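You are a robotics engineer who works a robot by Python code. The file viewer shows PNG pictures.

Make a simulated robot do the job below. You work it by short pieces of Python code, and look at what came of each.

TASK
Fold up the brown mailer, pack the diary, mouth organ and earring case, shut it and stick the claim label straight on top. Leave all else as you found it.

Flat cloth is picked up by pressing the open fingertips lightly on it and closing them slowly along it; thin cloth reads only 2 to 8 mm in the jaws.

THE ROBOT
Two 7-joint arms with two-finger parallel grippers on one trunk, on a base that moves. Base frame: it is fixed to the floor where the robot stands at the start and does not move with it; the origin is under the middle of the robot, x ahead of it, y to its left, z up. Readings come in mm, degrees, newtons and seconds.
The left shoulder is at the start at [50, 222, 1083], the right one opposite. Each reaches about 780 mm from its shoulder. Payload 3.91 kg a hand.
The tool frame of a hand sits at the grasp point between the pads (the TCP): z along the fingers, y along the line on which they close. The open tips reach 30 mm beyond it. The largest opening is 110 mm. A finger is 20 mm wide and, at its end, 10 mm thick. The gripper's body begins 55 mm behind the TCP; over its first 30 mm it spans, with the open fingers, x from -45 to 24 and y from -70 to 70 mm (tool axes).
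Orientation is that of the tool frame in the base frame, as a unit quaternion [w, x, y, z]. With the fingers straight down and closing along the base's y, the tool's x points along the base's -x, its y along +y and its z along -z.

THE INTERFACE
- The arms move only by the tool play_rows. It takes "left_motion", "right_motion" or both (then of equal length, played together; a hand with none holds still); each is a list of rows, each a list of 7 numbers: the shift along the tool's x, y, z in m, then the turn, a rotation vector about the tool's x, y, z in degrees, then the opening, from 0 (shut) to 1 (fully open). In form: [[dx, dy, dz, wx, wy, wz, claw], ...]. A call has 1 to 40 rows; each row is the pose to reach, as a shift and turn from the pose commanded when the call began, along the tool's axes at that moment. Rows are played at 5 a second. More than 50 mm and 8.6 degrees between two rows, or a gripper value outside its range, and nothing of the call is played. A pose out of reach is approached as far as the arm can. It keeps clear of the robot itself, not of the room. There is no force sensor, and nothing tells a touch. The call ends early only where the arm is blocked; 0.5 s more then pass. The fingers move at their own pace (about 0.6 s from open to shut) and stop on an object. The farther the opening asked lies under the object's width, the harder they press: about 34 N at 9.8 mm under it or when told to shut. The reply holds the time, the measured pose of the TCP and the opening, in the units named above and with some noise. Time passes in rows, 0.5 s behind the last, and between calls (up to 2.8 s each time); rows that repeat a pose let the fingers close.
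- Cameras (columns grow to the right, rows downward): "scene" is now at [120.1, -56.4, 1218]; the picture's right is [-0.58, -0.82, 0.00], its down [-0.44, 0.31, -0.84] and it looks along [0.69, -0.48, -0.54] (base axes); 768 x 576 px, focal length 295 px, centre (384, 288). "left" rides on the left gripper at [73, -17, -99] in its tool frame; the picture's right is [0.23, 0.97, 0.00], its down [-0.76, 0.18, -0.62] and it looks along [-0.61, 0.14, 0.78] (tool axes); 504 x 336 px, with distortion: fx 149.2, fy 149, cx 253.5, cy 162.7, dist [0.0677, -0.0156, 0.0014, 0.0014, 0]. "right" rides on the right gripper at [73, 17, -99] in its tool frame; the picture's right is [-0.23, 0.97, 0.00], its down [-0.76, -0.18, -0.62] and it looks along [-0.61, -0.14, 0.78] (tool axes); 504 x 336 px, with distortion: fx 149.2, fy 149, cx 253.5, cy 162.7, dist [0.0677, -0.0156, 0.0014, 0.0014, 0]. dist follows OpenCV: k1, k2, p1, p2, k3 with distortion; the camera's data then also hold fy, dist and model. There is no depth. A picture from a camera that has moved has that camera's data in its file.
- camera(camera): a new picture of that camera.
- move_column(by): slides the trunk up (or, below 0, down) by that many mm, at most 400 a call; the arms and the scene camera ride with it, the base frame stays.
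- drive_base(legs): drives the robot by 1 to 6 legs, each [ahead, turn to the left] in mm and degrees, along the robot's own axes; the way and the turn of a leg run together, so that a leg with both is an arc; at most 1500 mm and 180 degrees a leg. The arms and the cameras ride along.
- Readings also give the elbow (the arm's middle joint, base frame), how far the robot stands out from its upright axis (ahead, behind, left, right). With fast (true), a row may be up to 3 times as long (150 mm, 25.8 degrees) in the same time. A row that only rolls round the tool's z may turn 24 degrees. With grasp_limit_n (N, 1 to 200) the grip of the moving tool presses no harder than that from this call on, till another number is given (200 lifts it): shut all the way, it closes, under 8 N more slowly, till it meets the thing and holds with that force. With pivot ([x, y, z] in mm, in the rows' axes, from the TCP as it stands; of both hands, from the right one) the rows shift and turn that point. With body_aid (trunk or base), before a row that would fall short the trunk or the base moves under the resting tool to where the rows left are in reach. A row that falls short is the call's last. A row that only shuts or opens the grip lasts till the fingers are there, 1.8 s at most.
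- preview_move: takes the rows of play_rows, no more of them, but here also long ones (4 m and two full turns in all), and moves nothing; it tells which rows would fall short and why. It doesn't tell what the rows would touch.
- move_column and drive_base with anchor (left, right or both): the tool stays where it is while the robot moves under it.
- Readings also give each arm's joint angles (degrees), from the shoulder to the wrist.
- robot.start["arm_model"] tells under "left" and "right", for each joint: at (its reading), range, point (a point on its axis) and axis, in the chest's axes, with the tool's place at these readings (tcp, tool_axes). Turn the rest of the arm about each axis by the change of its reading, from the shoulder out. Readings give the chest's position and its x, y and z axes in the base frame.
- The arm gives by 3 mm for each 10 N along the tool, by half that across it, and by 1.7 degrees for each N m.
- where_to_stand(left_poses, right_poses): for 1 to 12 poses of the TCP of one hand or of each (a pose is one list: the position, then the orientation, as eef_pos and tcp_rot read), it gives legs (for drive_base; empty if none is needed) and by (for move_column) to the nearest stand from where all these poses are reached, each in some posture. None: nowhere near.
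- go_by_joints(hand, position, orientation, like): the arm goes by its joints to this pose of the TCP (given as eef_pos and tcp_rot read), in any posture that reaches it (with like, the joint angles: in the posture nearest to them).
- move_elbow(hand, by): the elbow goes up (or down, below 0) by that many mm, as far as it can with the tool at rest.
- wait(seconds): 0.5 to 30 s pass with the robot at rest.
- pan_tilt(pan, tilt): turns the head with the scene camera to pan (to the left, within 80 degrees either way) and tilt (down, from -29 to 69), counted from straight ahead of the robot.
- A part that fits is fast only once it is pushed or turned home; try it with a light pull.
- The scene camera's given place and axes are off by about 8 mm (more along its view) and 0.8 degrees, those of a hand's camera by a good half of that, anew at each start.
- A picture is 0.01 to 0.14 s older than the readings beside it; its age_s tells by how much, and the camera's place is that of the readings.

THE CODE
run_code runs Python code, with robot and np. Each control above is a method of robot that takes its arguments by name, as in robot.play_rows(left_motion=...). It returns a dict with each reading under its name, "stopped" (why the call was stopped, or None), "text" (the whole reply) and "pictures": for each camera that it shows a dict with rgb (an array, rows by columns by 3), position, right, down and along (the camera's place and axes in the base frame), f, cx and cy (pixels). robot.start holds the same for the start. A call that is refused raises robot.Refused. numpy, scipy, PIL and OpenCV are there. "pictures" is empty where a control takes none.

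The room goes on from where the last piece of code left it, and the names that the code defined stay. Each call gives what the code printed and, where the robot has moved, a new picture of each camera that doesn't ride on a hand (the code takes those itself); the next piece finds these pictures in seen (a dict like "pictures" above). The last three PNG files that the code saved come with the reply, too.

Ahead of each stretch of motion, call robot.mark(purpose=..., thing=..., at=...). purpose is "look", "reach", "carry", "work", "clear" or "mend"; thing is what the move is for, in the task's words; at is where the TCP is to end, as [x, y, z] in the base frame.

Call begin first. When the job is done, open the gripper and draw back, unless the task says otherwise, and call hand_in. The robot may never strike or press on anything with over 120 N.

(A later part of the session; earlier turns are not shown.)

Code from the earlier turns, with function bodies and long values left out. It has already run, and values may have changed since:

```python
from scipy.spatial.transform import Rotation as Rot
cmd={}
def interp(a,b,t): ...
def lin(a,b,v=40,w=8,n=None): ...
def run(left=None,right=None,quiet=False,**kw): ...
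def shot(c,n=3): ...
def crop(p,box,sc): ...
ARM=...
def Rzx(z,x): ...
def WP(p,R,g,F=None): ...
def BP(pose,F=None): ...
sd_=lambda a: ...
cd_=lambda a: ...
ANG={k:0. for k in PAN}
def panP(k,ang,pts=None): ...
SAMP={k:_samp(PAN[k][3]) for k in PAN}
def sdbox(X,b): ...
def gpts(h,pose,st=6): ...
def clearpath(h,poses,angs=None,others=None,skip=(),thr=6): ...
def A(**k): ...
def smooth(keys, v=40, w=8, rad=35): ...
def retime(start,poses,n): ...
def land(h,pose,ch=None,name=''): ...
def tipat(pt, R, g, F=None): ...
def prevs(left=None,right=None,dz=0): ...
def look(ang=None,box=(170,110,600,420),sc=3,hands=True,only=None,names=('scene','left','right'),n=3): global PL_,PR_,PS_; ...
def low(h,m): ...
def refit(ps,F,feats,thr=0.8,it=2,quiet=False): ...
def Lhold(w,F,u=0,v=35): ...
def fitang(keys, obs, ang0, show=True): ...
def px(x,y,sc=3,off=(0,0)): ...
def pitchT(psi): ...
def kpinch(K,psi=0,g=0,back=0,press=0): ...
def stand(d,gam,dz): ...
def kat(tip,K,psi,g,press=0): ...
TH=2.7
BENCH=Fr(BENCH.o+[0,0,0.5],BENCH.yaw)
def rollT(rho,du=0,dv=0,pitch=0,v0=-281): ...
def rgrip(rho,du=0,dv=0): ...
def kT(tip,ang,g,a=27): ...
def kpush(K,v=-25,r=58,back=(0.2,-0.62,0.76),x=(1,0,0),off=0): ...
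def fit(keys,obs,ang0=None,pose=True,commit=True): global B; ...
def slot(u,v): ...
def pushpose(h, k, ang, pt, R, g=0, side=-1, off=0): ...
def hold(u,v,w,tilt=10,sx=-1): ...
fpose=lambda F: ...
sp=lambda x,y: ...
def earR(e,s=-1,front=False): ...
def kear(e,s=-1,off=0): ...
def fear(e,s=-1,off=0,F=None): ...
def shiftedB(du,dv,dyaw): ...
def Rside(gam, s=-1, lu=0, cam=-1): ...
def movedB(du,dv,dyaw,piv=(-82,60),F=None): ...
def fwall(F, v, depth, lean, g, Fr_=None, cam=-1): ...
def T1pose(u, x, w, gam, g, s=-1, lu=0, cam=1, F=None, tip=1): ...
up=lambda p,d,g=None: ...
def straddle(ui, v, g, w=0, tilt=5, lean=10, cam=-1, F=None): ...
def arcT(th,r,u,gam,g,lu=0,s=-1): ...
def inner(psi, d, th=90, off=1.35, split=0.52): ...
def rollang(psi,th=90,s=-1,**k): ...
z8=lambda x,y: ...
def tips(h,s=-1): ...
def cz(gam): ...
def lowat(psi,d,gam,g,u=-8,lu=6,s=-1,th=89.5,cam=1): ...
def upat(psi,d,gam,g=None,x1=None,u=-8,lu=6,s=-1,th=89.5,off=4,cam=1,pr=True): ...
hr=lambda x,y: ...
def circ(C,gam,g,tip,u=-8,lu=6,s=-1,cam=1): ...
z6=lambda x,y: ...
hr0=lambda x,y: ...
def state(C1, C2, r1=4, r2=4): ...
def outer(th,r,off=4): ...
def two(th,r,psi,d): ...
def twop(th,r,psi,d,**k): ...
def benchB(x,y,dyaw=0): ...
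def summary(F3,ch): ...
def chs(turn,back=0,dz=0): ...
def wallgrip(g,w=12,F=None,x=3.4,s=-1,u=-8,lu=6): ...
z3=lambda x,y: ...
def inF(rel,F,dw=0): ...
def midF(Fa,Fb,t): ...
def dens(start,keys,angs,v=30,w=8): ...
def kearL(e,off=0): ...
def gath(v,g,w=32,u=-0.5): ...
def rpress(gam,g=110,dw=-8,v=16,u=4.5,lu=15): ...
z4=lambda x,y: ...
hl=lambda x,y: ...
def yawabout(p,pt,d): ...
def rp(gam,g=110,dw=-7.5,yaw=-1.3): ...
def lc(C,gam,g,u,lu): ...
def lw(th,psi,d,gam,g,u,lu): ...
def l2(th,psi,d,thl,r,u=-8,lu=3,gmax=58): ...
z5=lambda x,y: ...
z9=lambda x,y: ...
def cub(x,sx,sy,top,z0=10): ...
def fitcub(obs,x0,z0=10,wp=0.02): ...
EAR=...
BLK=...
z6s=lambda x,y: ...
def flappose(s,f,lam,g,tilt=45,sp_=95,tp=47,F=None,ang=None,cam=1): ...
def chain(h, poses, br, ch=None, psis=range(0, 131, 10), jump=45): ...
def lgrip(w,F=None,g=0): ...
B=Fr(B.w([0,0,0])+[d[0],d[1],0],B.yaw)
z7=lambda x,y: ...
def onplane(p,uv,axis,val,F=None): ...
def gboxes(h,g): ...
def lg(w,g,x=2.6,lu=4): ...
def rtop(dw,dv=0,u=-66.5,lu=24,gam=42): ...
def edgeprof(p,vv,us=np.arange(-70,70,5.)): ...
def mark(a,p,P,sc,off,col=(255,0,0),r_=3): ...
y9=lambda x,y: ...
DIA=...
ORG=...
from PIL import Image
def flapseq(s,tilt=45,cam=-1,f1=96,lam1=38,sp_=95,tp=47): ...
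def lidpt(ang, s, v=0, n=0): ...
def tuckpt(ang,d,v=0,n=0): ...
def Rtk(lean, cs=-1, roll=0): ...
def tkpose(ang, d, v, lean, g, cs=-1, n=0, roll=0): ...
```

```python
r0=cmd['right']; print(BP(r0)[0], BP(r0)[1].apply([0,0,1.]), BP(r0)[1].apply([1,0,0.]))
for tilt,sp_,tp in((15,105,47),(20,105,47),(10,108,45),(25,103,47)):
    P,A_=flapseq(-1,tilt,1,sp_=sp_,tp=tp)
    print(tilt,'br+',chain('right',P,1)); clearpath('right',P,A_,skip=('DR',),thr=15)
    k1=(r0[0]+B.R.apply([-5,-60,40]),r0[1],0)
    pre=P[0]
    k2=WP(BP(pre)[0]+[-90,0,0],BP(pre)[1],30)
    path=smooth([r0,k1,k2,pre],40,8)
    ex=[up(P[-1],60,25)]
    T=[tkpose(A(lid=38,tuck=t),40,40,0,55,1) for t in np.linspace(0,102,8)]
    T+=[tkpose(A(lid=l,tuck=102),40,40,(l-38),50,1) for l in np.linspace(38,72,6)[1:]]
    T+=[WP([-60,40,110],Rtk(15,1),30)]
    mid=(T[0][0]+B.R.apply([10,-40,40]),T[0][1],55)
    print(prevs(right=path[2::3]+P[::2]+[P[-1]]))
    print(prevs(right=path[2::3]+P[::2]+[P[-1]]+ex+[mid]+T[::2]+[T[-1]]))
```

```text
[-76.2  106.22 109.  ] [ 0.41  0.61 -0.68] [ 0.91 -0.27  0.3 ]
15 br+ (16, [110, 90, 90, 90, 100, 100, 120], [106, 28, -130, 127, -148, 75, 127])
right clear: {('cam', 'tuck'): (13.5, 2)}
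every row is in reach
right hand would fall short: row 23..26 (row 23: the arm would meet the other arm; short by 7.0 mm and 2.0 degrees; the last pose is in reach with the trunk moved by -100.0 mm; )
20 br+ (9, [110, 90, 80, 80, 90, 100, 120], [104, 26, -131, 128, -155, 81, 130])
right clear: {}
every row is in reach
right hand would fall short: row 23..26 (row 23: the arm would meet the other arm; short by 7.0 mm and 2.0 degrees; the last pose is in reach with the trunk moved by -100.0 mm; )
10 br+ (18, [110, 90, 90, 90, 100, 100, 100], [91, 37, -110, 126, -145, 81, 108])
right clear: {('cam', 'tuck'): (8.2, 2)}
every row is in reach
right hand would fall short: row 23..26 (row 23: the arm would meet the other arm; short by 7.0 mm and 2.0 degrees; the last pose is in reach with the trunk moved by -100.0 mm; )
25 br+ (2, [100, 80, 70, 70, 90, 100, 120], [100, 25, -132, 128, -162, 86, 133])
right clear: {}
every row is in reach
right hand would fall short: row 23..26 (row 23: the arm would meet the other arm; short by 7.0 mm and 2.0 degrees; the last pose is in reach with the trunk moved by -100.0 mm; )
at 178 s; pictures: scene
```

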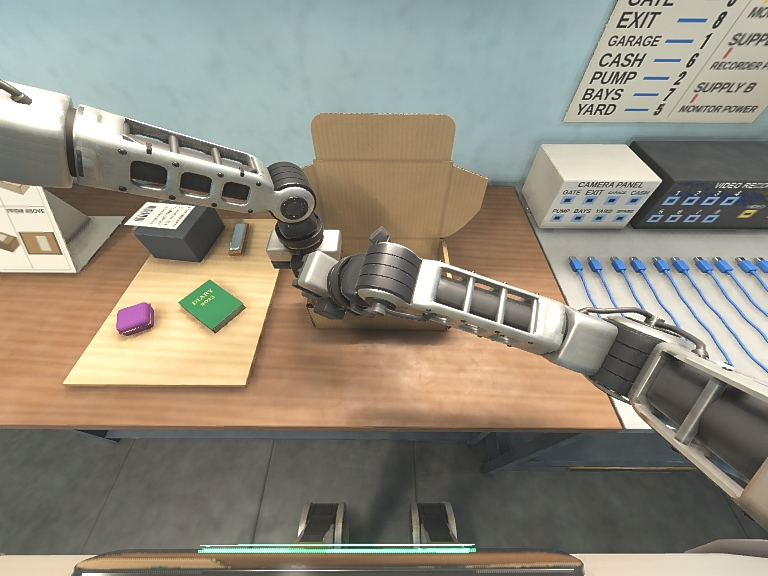

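```python
Rz=lambda a:Rot.from_euler('z',a,degrees=True)
def Rp(head,tilt): return Rz(head)*Rzx([sd_(tilt),0,-cd_(tilt)],[1,0,0])
def lift(p,dz,g=None): return (p[0]+np.array([0,0,dz]),p[1],p[2] if g is None else g)
def withg(p,g): return (p[0],p[1],float(g))
def pickpose(X,head,tilt,g,off=0,z=12):
    return tipat([X[0]+off*cd_(head),X[1]+off*sd_(head),z],Rp(head,tilt),g,BENCH)
def placepose(u,v,head,tilt,g,w=2): return tipat([u,v,w],Rp(head,tilt),g,B)
def obsclear(h,poses,obs,thr=15):
    res={}
    for i,p in enumerate(poses):
        for k,X in gpts(h,p).items():
            l=BENCH.l(X)
            for nm,(x,z0) in obs.items():
                q=Rz(-x[2]).apply(l-[x[0],x[1],0]); d=sdbox(q,(-x[3]/2,x[3]/2,-x[4]/2,x[4]/2,z0,z0+x[5])).min()
                if d<thr and((k,nm) not in res or d<res[(k,nm)][0]): res[(k,nm)]=(round(float(d),1),i)
    print(h,'obs:',res)
LAB=[403,539,-6.3,80,118,4]
STAND=[408,830,0,200,216,300]
OBS={'dia':(DIA,10),'org':(ORG,10),'ear':(EAR,10),'blk':(BLK,10),'lab':(LAB,81),'stand':(STAND,0)}
pk={'dia':pickpose(DIA,DIA[2],12,92,-4),'org':pickpose(ORG,ORG[2],15,48,-4),'ear':pickpose(EAR,EAR[2],10,76,0,15)}
pl={'dia':placepose(-8,52,0,12,80),'org':placepose(-4,-12,0,15,38),'ear':placepose(-10,-68,0,10,60,5)}
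seq=[cmd['left'],lift(cmd['left'],70)]
for k in pk:
    seq+=[lift(pk[k],90),pk[k],lift(pk[k],100),lift(pl[k],105),pl[k],lift(pl[k],105)]
    print(k); land('left',pk[k],name='pick'); land('left',pl[k],name='place'); 
    clearpath('left',[pl[k],lift(pl[k],50),lift(pl[k],105)],A(),thr=15); obsclear('left',[pk[k],lift(pk[k],50)],OBS)
D,_=dens(seq[0],seq[1:],[0]*len(seq),60,15)
print(chain('left',D,-1))
print(prevs(left=seq[1:],right=[WP([0,-260,280],Rp(90,15),30)]))
```

```text
dia
pick left  | br1 psi 30-110 best 80 m32 [54, 57, -73, 102, -124, 83, 101] | br-1 psi 0-110 best 80 m32 [54, 57, -73, 102, 56, -83, -79]
place left  | br1 psi 40-140 best 80 m31 [59, 19, -79, 88, -130, 84, 66] | br-1 psi 0-140 best 80 m31 [59, 19, -79, 88, 50, -84, -114]
left clear: {('tip+', 'bench'): (4.7, 0), ('tip-', 'bench'): (4.7, 0), ('tip+', 'base'): (2.0, 0), ('tip-', 'base'): (2.0, 0), ('fin-', 'FL'): (14.1, 0), ('body', 'FL'): (15.0, 0), ('fin-', 'PL'): (9.6, 0), ('body', 'PL'): (9.7, 0), ('tip-', 'IL'): (14.6, 0), ('fin-', 'IL'): (9.7, 0), ('body', 'IL'): (9.7, 0), ('tip-', 'PL'): (14.6, 1)}
left obs: {('tip+', 'dia'): (11.3, 0), ('tip-', 'dia'): (11.3, 0)}
org
pick left  | br1 psi 20-120 best 60 m39 [61, 30, -57, 48, -125, 71, 20] | br-1 psi 30-120 best 90 m17 [74, 34, -92, 48, 81, -59, -155]
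place left  | br1 psi 50-140 best 90 m32 [65, 9, -89, 81, -128, 79, 74] | br-1 psi 10-140 best 80 m31 [59, 8, -80, 81, 45, -84, -110]
left clear: {('tip+', 'bench'): (4.7, 0), ('tip-', 'bench'): (4.7, 0), ('tip+', 'base'): (2.0, 0), ('tip-', 'base'): (2.0, 0)}
left obs: {('tip+', 'org'): (10.8, 0), ('tip-', 'org'): (10.8, 0)}
ear
pick left  | br1 psi 10-130 best 60 m34 [10, 64, -18, 98, -123, 81, 42] | br-1 psi 10-130 best 60 m34 [10, 64, -18, 98, 57, -81, -138]
place left  | br1 psi 50-140 best 90 m20 [66, -3, -88, 67, -123, 80, 71] | br-1 psi 20-140 best 90 m20 [66, -3, -88, 67, 57, -80, -109]
left clear: {('tip+', 'bench'): (7.7, 0), ('tip-', 'bench'): (7.7, 0), ('tip+', 'base'): (5.2, 0), ('tip-', 'base'): (5.2, 0), ('cam', 'lid'): (14.2, 0), ('tip+', 'FR'): (13.2, 1), ('fin+', 'FR'): (8.2, 0), ('body', 'FR'): (13.2, 0), ('tip+', 'KR'): (13.5, 0), ('fin+', 'KR'): (11.9, 0), ('fin+', 'SR'): (10.7, 0), ('body', 'SR'): (10.3, 0), ('fin+', 'PR'): (5.0, 0), ('body', 'PR'): (10.2, 0), ('tip+', 'IR'): (8.8, 0), ('fin+', 'IR'): (4.2, 0), ('body', 'IR'): (10.2, 0), ('tip+', 'PR'): (10.0, 1)}
left obs: {('tip+', 'ear'): (13.5, 0), ('tip-', 'ear'): (13.5, 0)}
(17, [110, 100, 90, 100, 100, 100, 100, 80, 80, 90, 60, 70, 70, 80, 80, 60, 50, 60, 70, 90, 80, 70], [69, -3, -73, 75, 55, -98, -110])
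every row is in reach
at 178 s; pictures: scene
```

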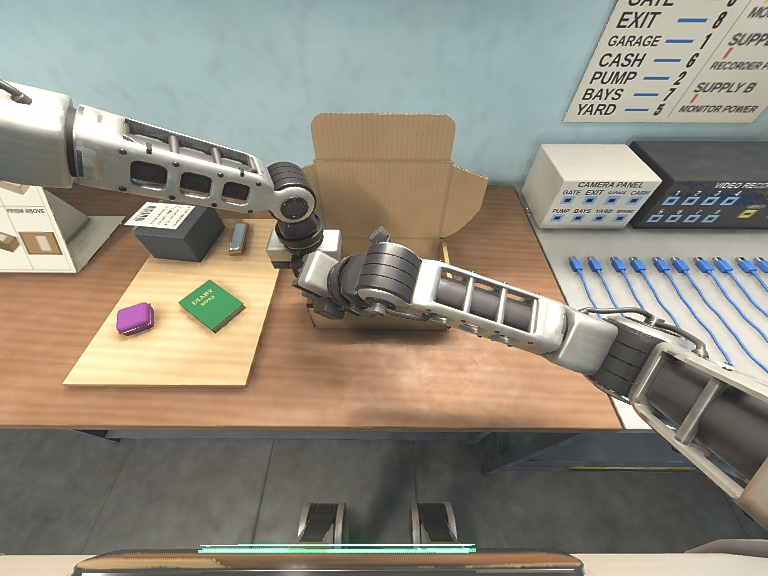

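```python
RF=dict(tilt=15,sp_=105,tp=47,cam=1)
pre=up(flappose(-1,0,0,30,**RF),70); print(BP(pre)[0])
Rpark=WP([55,-255,295],BP(pre)[1],30)
r0=cmd['right']; l0=cmd['left']
k1=(r0[0]+B.R.apply([-8,-55,45]),r0[1],0)
k2=interp(k1,Rpark,0.5); k2=(k2[0]+B.R.apply([-35,0,0]),k2[1],k2[2])
PRt=smooth([r0,k1,k2,Rpark],40,8)
hov=lift(pk['dia'],60)
a1=lift(l0,62,24); a2=interp(a1,hov,0.45); a2=(np.array([a2[0][0],a2[0][1],a1[0][2]+8]),a2[1],a2[2])
PLt=[l0]*2+smooth([l0,a1,a2,hov],35,8,rad=[14,40])
print(len(PRt),len(PLt))
n=max(len(PRt),len(PLt)); PRt=PRt+[PRt[-1]]*(n-len(PRt)); PLt=PLt+[PLt[-1]]*(n-len(PLt))
def fine(start,P,k=3):
    out=[];c=start
    for p in P: out+=lin(c,p,n=k); c=p
    return out
fr,fl=fine(r0,PRt),fine(l0,PLt)
clearpath('right',fr,A(),fl,thr=12); clearpath('left',fl,A(),thr=12); obsclear('left',fl,OBS)
print([B.l(p[0]).round().tolist() for p in PLt])
print(prevs(PLt,PRt))
```

```text
[  99.33 -187.38  276.07]
15 11
right clear: {('tip-', 'o_body'): (19.0, 1), ('tip+', 'o_bulge'): (9.2, 0), ('tip-', 'o_bulge'): (1.2, 2), ('fin+', 'o_bulge'): (9.3, 0), ('fin-', 'o_bulge'): (5.5, 0), ('body', 'o_fl'): (20.9, 0), ('body', 'o_wr'): (5.4, 0), ('fl', 'o_wr'): (17.7, 0), ('tip+', 'o_body'): (19.8, 3), ('fin-', 'o_fl'): (20.0, 3), ('tip-', 'o_fl'): (22.7, 4)}
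left clear: {('cam', 'lid'): (6.0, 0), ('tip+', 'FL'): (9.2, 0), ('tip-', 'FL'): (8.0, 0), ('fin+', 'FL'): (9.2, 0), ('fin-', 'FL'): (8.0, 0), ('tip+', 'KL'): (10.4, 0), ('tip-', 'KL'): (9.4, 5), ('fin-', 'KL'): (11.5, 5), ('tip+', 'SL'): (11.2, 0), ('tip-', 'SL'): (6.0, 0), ('fin+', 'SL'): (11.2, 0), ('fin-', 'SL'): (6.0, 0), ('tip+', 'PL'): (5.1, 6), ('fin+', 'PL'): (4.7, 0), ('fin-', 'PL'): (6.0, 0), ('tip+', 'IL'): (4.7, 0), ('fin+', 'IL'): (4.7, 0), ('cam', 'DL'): (2.3, 5), ('tip-', 'PL'): (6.4, 6)}
left obs: {}
[[-12.0, 122.0, 67.0], [-12.0, 122.0, 67.0], [-12.0, 122.0, 101.0], [-14.0, 131.0, 130.0], [-19.0, 158.0, 133.0], [-24.0, 184.0, 135.0], [-29.0, 211.0, 134.0], [-34.0, 238.0, 128.0], [-40.0, 265.0, 119.0], [-45.0, 292.0, 110.0], [-50.0, 318.0, 101.0], [-50.0, 318.0, 101.0], [-50.0, 318.0, 101.0], [-50.0, 318.0, 101.0], [-50.0, 318.0, 101.0]]
every row is in reach
at 178 s; pictures: scene
```

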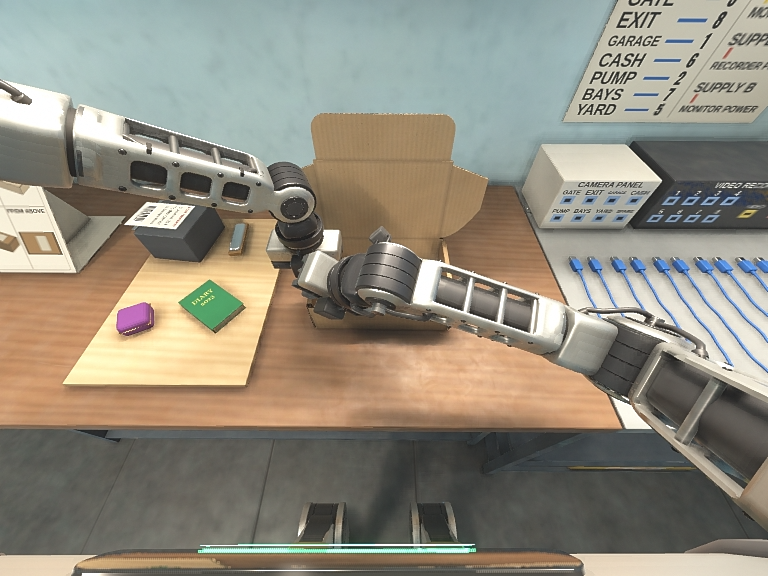

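```python
k1=(r0[0]+B.R.apply([-32,-42,26]),r0[1],0)
k2=interp(k1,Rpark,0.5); k2=(k2[0]+B.R.apply([-25,0,5]),k2[1],k2[2])
PRt=smooth([r0,k1,k2,Rpark],40,8)
a1=(l0[0]+B.R.apply([-16,0,70]),l0[1],24); a2=interp(a1,hov,0.45); a2=(np.array([a2[0][0],a2[0][1],a1[0][2]+2]),a2[1],a2[2])
PLt=[l0]*2+retime(l0,smooth([l0,a1,a2,hov],12,3,rad=[14,40]),12)
n=max(len(PRt),len(PLt)); PRt=PRt+[PRt[-1]]*(n-len(PRt)); PLt=PLt+[PLt[-1]]*(n-len(PLt))
fr,fl=fine(r0,PRt),fine(l0,PLt)
clearpath('right',fr,A(),fl,thr=12); clearpath('left',fl[8:],A(),thr=10)
def stepok(h,P):
    c=cmd[h]; m=(0,0)
    for p in P: m=(max(m[0],np.linalg.norm(p[0]-c[0])),max(m[1],np.degrees((c[1].inv()*p[1]).magnitude()))); c=p
    return np.round(m,1)
print(stepok('left',PLt),stepok('right',PRt),n)
t=prevs(PLt,PRt); print(t)
if 'every row' in t:
    robot.mark(purpose='reach',thing='diary',at=[float(x) for x in hov[0]])
    r=run(PLt,PRt)
    V=look(ANG,box=(60,90,560,400),sc=3)
```

```text
right clear: {('tip+', 'F'): (11.8, 0), ('tip+', 'PL'): (11.3, 0), ('tip+', 'IL'): (11.2, 0), ('tip+', 'o_bulge'): (14.0, 0), ('tip-', 'o_bulge'): (9.9, 0), ('fin+', 'o_bulge'): (14.2, 0), ('fin-', 'o_bulge'): (11.0, 0), ('body', 'o_wr'): (11.2, 0), ('fl', 'o_wr'): (20.8, 0)}
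left clear: {('tip+', 'FL'): (9.9, 0), ('tip-', 'FL'): (8.7, 0), ('tip-', 'SL'): (6.7, 0), ('tip+', 'PL'): (5.4, 0), ('tip-', 'PL'): (6.7, 0), ('tip+', 'IL'): (5.4, 0), ('cam', 'DL'): (9.4, 0)}
[24.4  6.1] [39.1  7.8] 14
every row is in reach
left B [-50.2 317.9  99.4] err [-0.4 -0.4 -1.3] rot [ 0.1 -0.   0.1] open 92.3 q [100, 57, -122, 107, 76, -70, -71]
right B [  55.1 -254.3  294.9] err [ 0.1  0.7 -0.1] rot [-0.2  0.2  0. ] open 30.8 q [89, 41, -68, 65, -84, 106, -61]
t 181.4 stopped None chest [130.3, -427.2, 1205.1]
Traceback (most recent call last):
  File "code136", line 19, in <module>
    V=look(ANG,box=(60,90,560,400),sc=3)
  File "code23", line 19, in look
    PS_=out['scene']=shot('scene',n); a=crop(PS_,box,sc)
                     ~~~~^^^^^^^^^^^
  File "code13", line 5, in shot
    p=avg(c,n); q=corr(p,MT[c]); q['raw']=p; q['cam']=c
  File "code6", line 8, in avg
    ps=[cam(c) for i in range(n)]
        ~~~^^^
TypeError: 'int' object is not callable
at 181 s; pictures: scene
```

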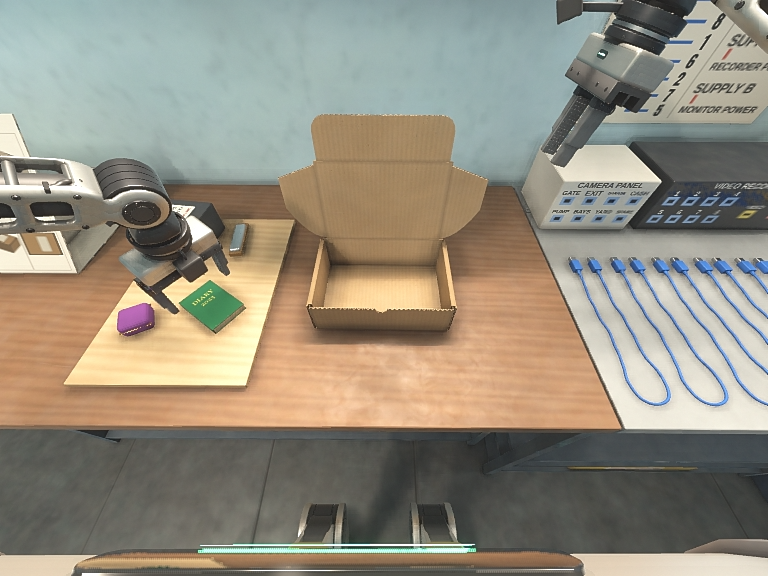

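```python
def cam(c): return robot.camera(camera=c)['pictures'][c]
V=look(ANG,box=(60,90,560,400),sc=3)
a=crop(V['left'],(0,0,504,336),3)
for X in (DIA,ORG,EAR):
    mark(a,V['left'],[cub(X,sx,sy,t) for sx in(-1,1) for sy in(-1,1) for t in (0,1)],3,(0,0))
Image.fromarray(a).save('l.png')
```

```text
at 181 s; pictures: s.png, h.png, l.png
```

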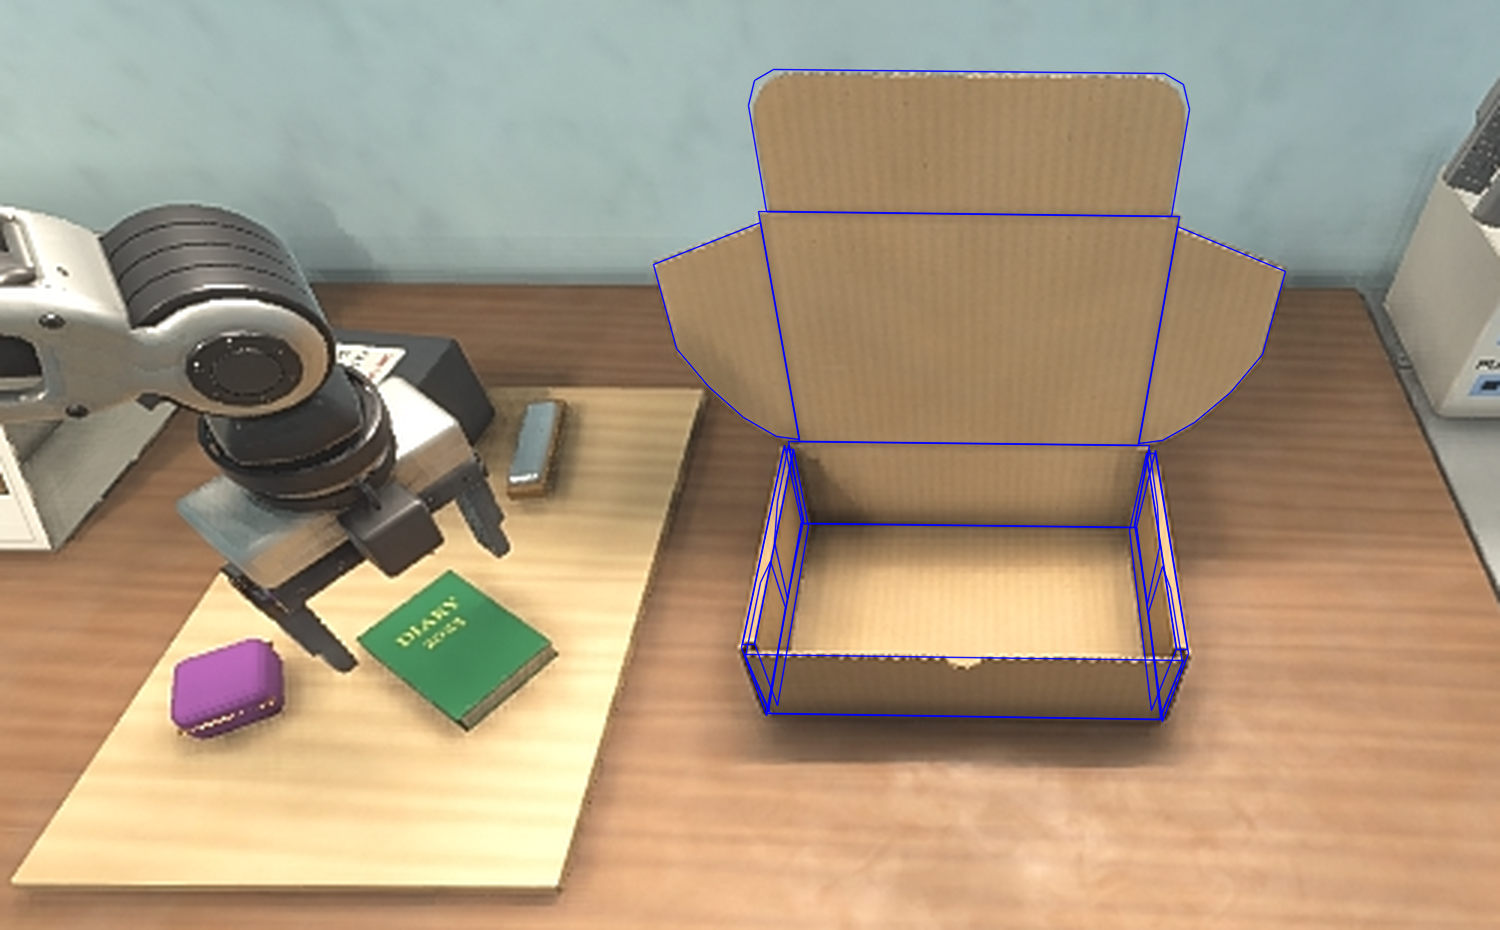

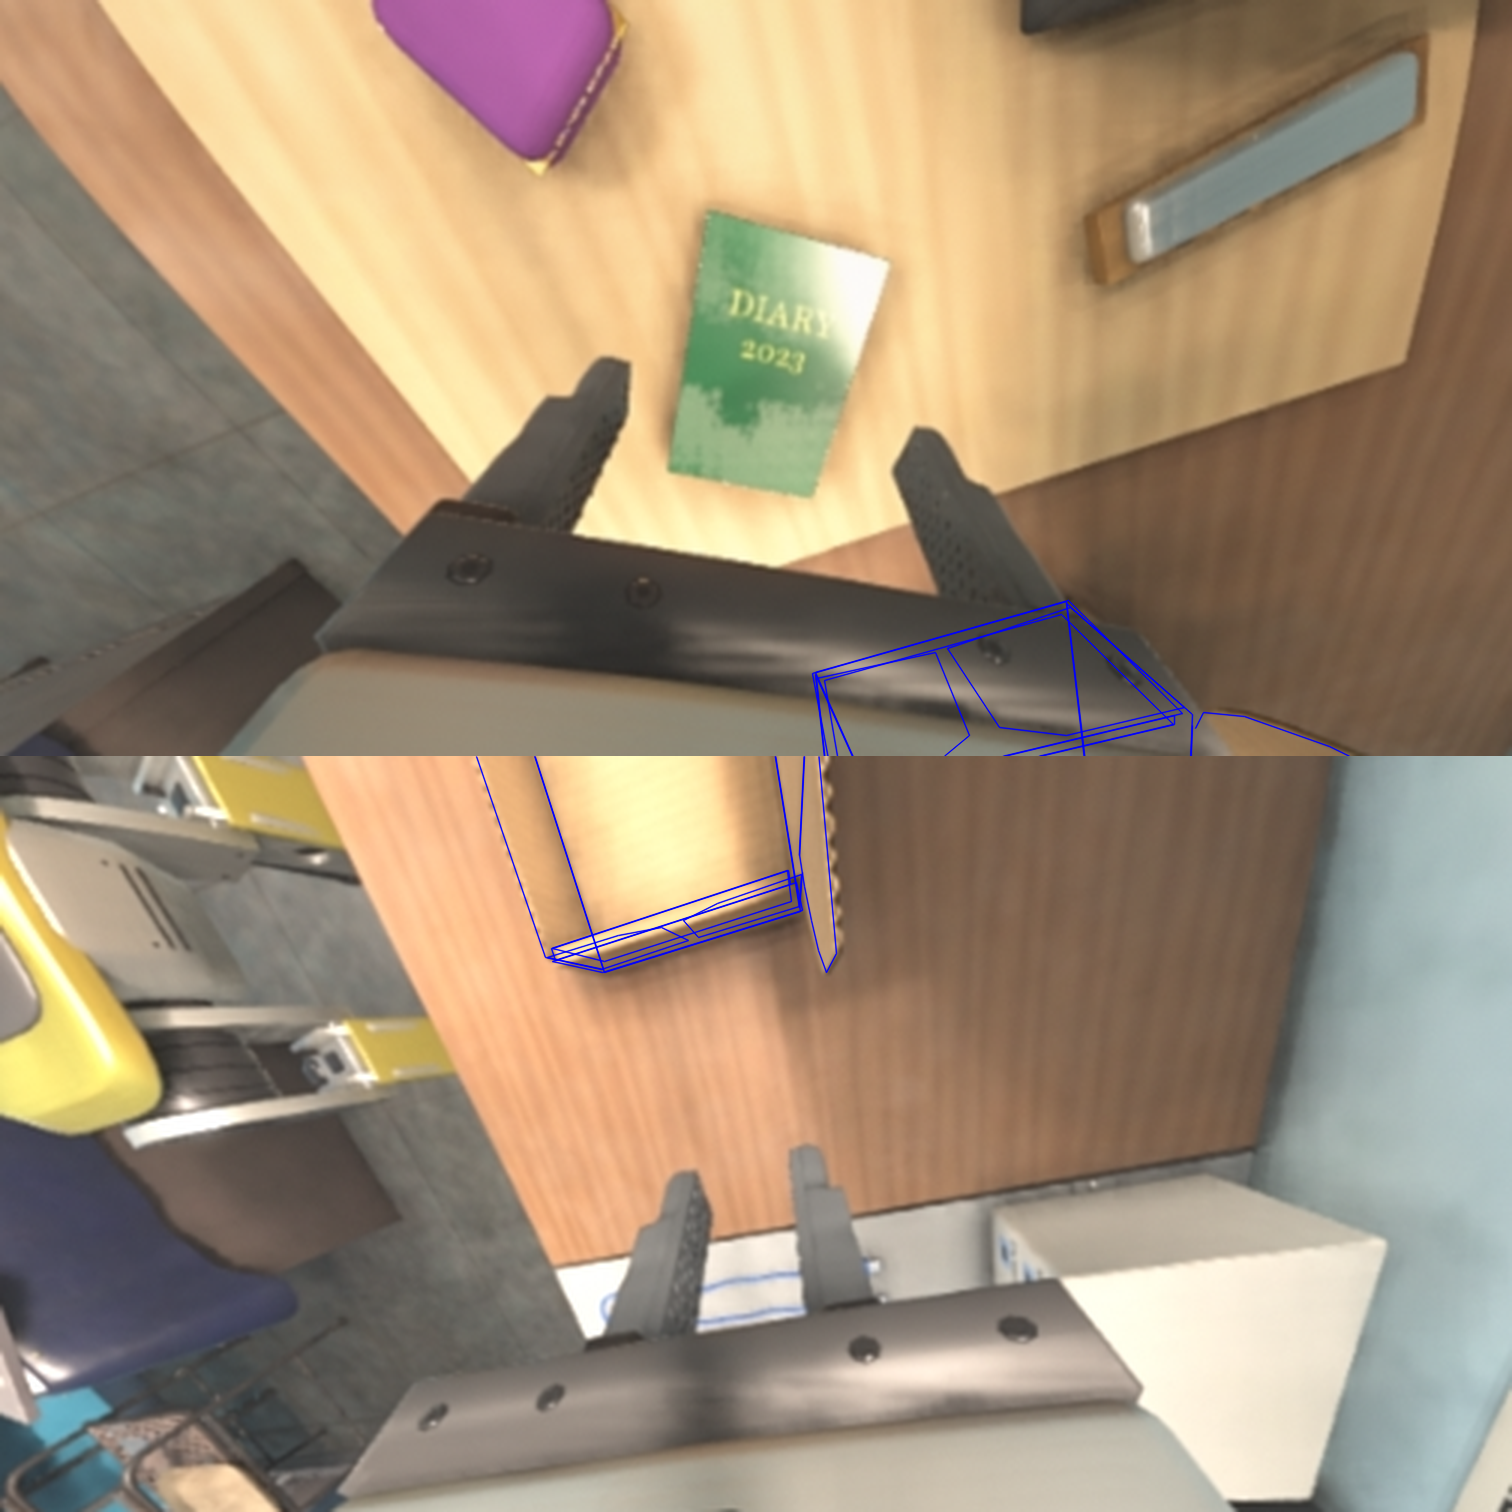

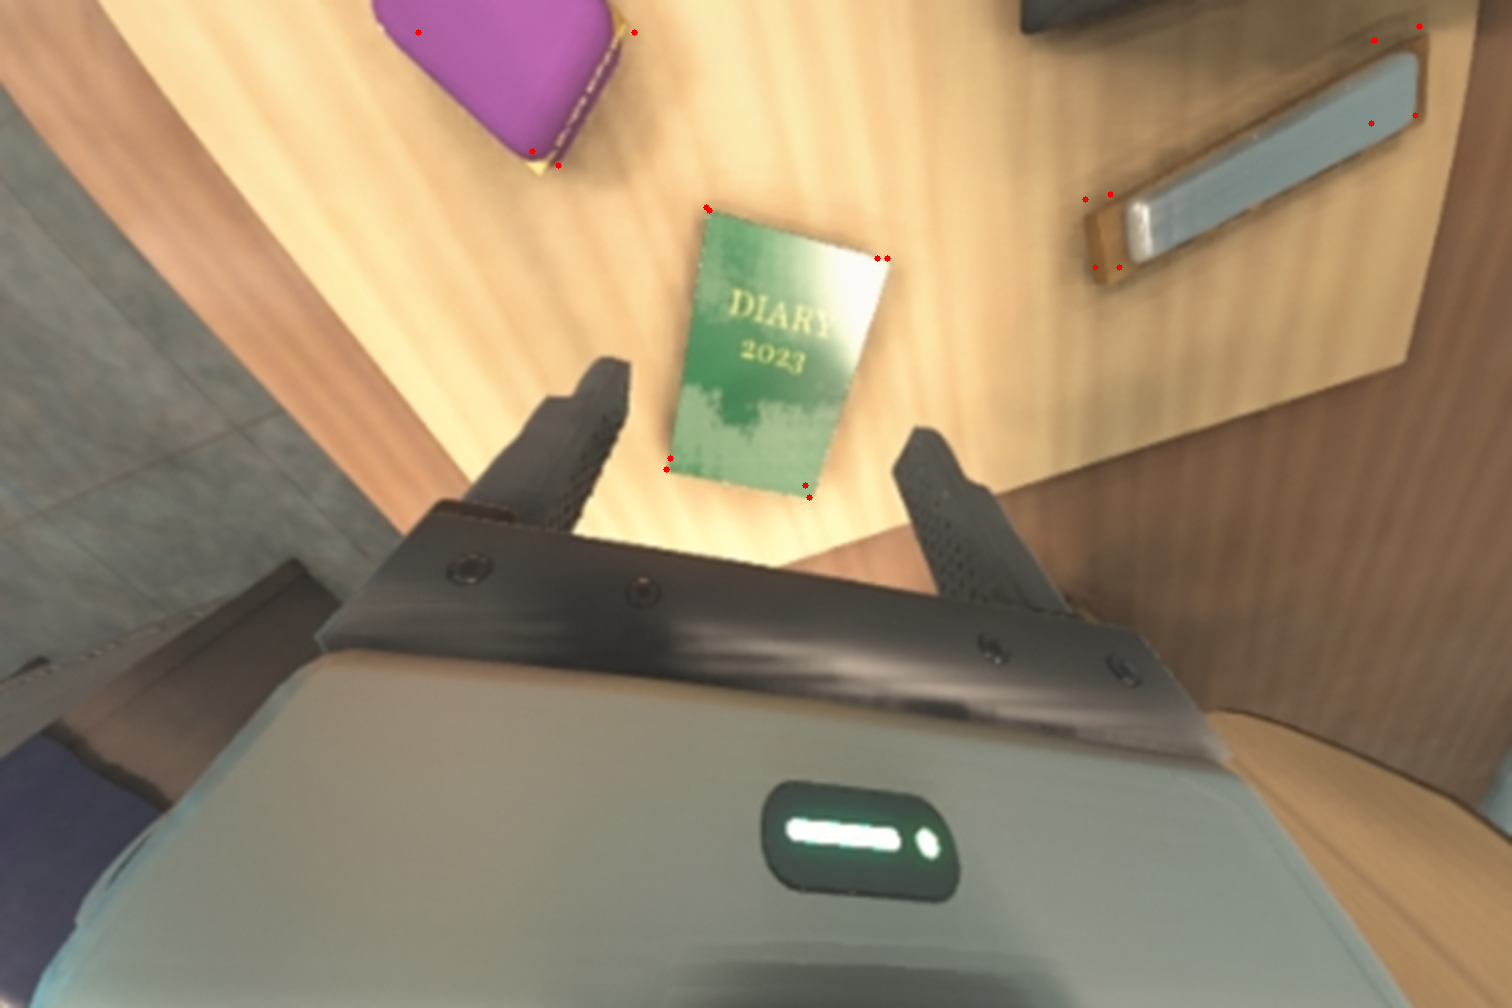

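```python
S_d=V
P0=pk['dia']
rows=[lift(P0,34,90),lift(P0,12,88),lift(P0,2,86),withg(P0,84),withg(P0,62)]
robot.mark(purpose='reach',thing='diary',at=[float(x) for x in P0[0]])
r=run(left=rows)
# carry path
Q=pl['dia']; g=62
def carry(P0,Q,g,hz,via=None,v=40):
    z=BENCH.o[2]+hz   # height of the fingertips on the way
    dz0=z-(P0[0][2]-29); dz1=z-(Q[0][2]-29)
    keys=[withg(P0,g),lift(P0,dz0,g)]+(via or [])+[lift(Q,dz1,g),lift(Q,14,g)]
    return smooth(keys,v,8,rad=[35]*(len(keys)-3)+[22])+[lift(Q,4,g),withg(Q,g)]
C=carry(P0,Q,g,106)
def itemclear(P0,path,X,ang,z0=10,thr=12):
    c=np.array([cub(X,sx,sy,t,z0) for sx in np.linspace(-1,1,9) for sy in np.linspace(-1,1,7) for t in (0,1)])
    loc=P0[1].inv().apply(c-P0[0]); res={}
    for i,p in enumerate(path):
        W=B.l(p[1].apply(loc)+p[0])
        for k in('F','K','SL','PL','IL','SR','PR','IR','lid','DL','DR'):
            S=panP(k,ang,SAMP[k]); d=np.min(np.linalg.norm(W[:,None]-S[None],axis=2))-TH/2
            if d<thr and(k not in res or d<res[k][0]): res[k]=(round(float(d),1),i)
    print('item:',res,'end w',W[:,2].min().round(1),'u',W[:,0].min().round(),W[:,0].max().round(),'v',W[:,1].min().round(),W[:,1].max().round())
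f=fine(cmd['left'],C); clearpath('left',f,A(),cmd['right'],thr=10); itemclear(P0,f,DIA,A(),thr=20); print(stepok('left',C),len(C))
```

```text
left B [-49.4 317.4  41.5] err [ 0.4 -0.9  0.8] rot [ 0.1 -0.   0.1] open 69.0 q [92, 53, -123, 102, 71, -63, -68]
right B [  54.8 -254.6  294.7] err [-0.2  0.4 -0.3] rot [-0.   0.2  0. ] open 30.8 q [89, 41, -68, 66, -84, 106, -61]
t 183.1 stopped None chest [130.0, -427.4, 1205.1]
left clear: {('tip+', 'base'): (2.0, 38), ('tip-', 'base'): (2.0, 38), ('tip+', 'bench'): (4.7, 38), ('tip-', 'bench'): (4.7, 38), ('body', 'PL'): (9.7, 38), ('body', 'IL'): (9.7, 38)}
item: {} end w 0.0 u -57.0 49.0 v 17.0 87.0
[39.5  7.9] 13
at 183 s; pictures: scene
```

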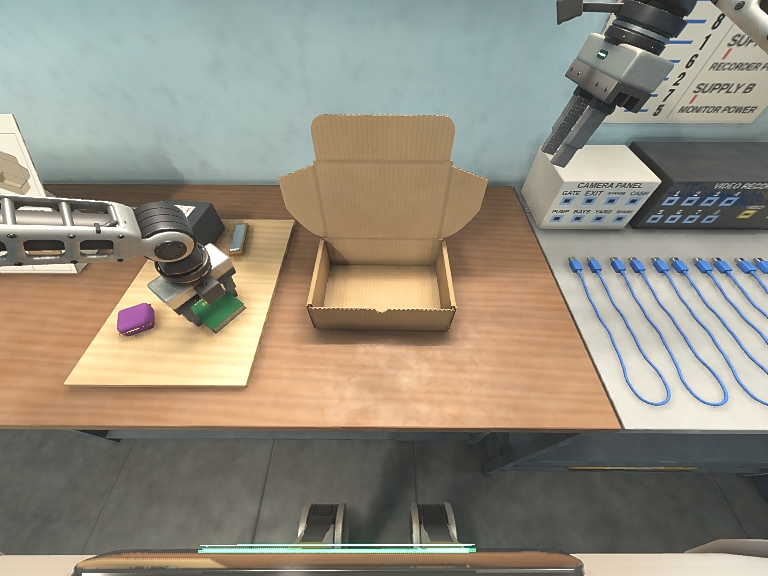

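```python
Q=lift(pl['dia'],0.8)
C=carry(P0,Q,g,106,v=36)
robot.mark(purpose='carry',thing='diary',at=[float(x) for x in Q[0]])
r=run(left=C)
V=look(ANG,box=(60,90,560,400),sc=3,names=('scene','left'))
```

```text
left B [-15.6  50.9  33.2] err [-1.3 -1.1 -1. ] rot [ 0.2 -0.1  0. ] open 69.0 q [87, 15, -118, 88, 74, -59, -100]
right B [  55.  -254.3  294.7] err [ 0.   0.7 -0.3] rot [-0.   0.2  0. ] open 30.8 q [89, 41, -68, 65, -84, 107, -61]
t 186.5 stopped None chest [130.2, -426.0, 1203.2]
at 186 s; pictures: scene, s.png, h.png
```

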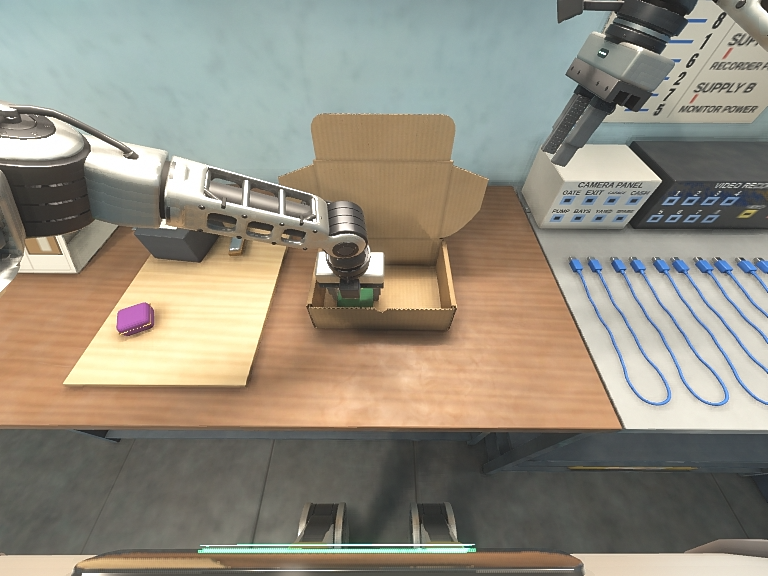

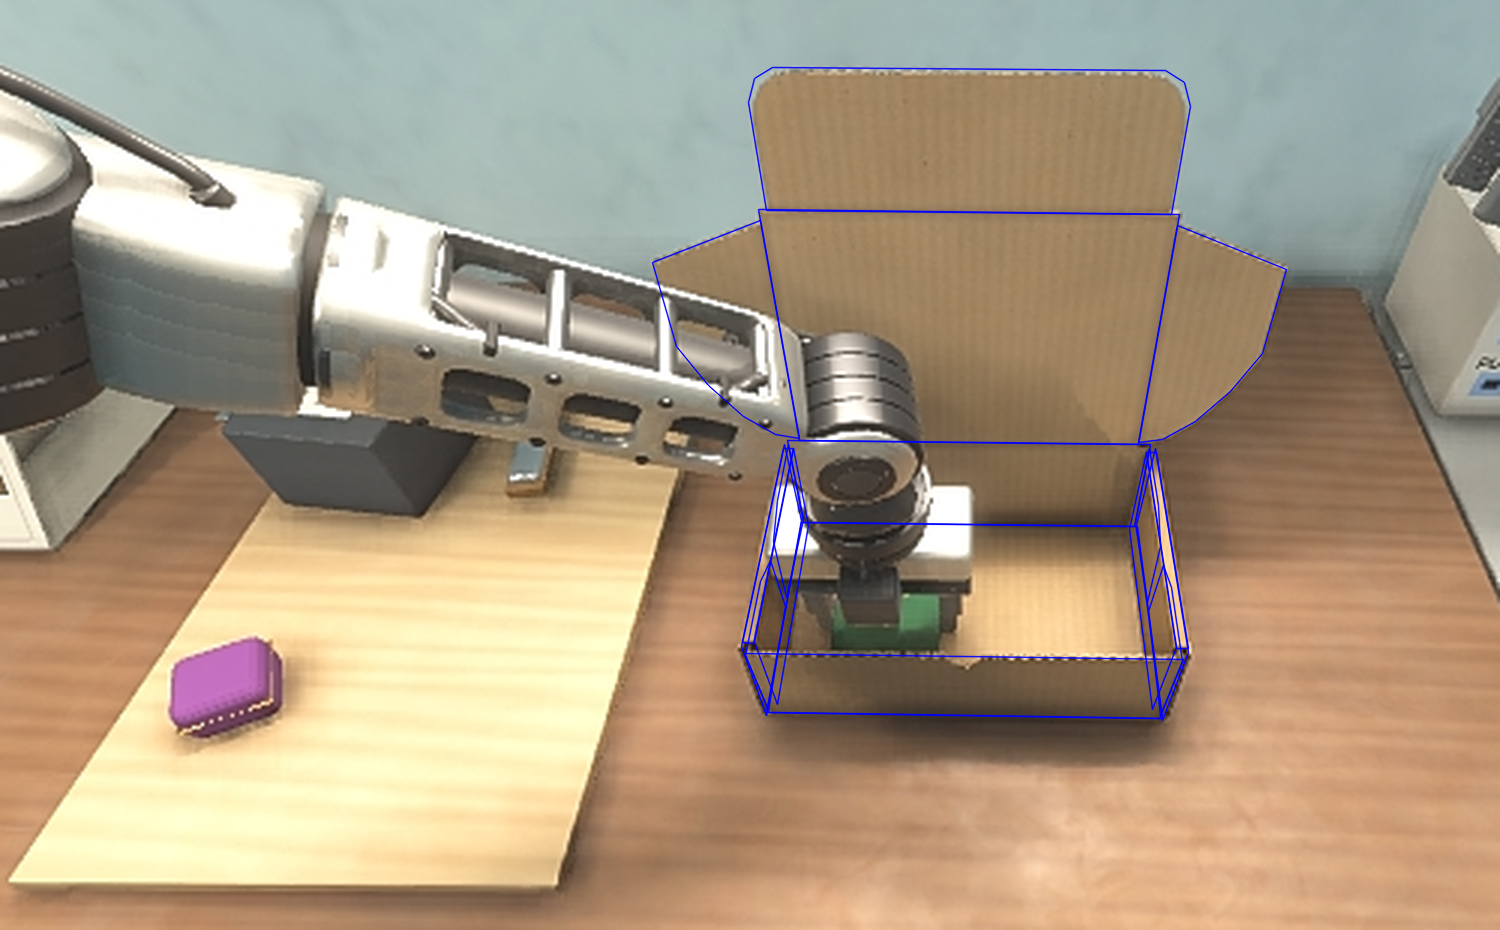

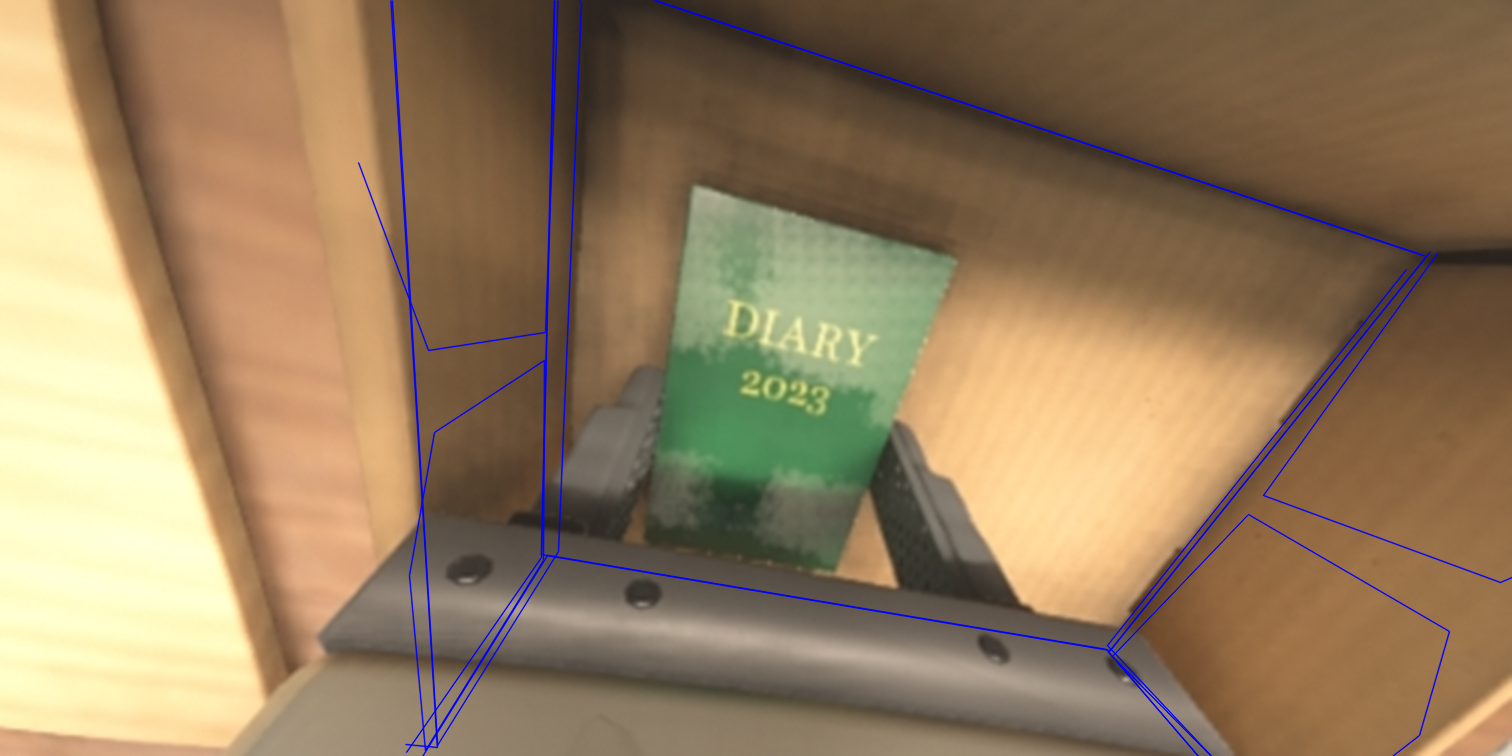

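```python
ORG2=np.array(ORG,float); ORG2[1]-=3
pk['org']=pickpose(ORG2,ORG2[2],15,48,-2)
hov=lift(pk['org'],62)
c0=withg(cmd['left'],80)
a1=lift(c0,102); via=WP([-8,255,138],interp(a1,hov,0.6)[1],60)
Pth=[c0]+smooth([c0,a1,via,hov],42,8,rad=[30,70])
f=fine(cmd['left'],Pth); clearpath('left',f,A(),cmd['right'],thr=14); obsclear('left',f,{k:OBS[k] for k in('org','ear','blk','lab','stand')},25); print(stepok('left',Pth),len(Pth))
t=prevs(left=Pth); print(t)
if 'every row' in t:
    robot.mark(purpose='reach',thing='mouth organ',at=[float(x) for x in hov[0]])
    r=run(left=Pth)
    V=look(ANG,box=(60,90,560,400),sc=3,names=('scene',)); V['left']=shot('left',4); S_o=V
    a=crop(V['left'],(0,0,504,336),3)
    for X in (ORG2,BLK):
        mark(a,V['left'],[cub(X,sx,sy,t) for sx in(-1,1) for sy in(-1,1) for t in (0,1)],3,(0,0))
    Image.fromarray(a).save('l.png')
```

```text
left clear: {('tip+', 'bench'): (5.5, 0), ('tip-', 'bench'): (5.5, 0), ('tip+', 'base'): (2.8, 0), ('tip-', 'base'): (2.8, 0), ('body', 'PL'): (10.2, 0), ('body', 'IL'): (10.2, 0), ('fin-', 'PL'): (9.6, 2), ('fin-', 'IL'): (9.7, 5)}
left obs: {}
[40.4  5.5] 12
every row is in reach
left B [131.6 331.1 101.6] err [-1.3  0.5 -1.3] rot [-0.4  0.1  0.1] open 48.1 q [88, 36, -110, 55, 94, -59, -152]
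right B [  54.8 -254.3  294.9] err [-0.2  0.7 -0.1] rot [-0.   0.2  0. ] open 30.8 q [89, 41, -68, 66, -84, 106, -61]
t 189.7 stopped None chest [129.8, -425.4, 1202.5]
at 190 s; pictures: scene, s.png, l.png
```

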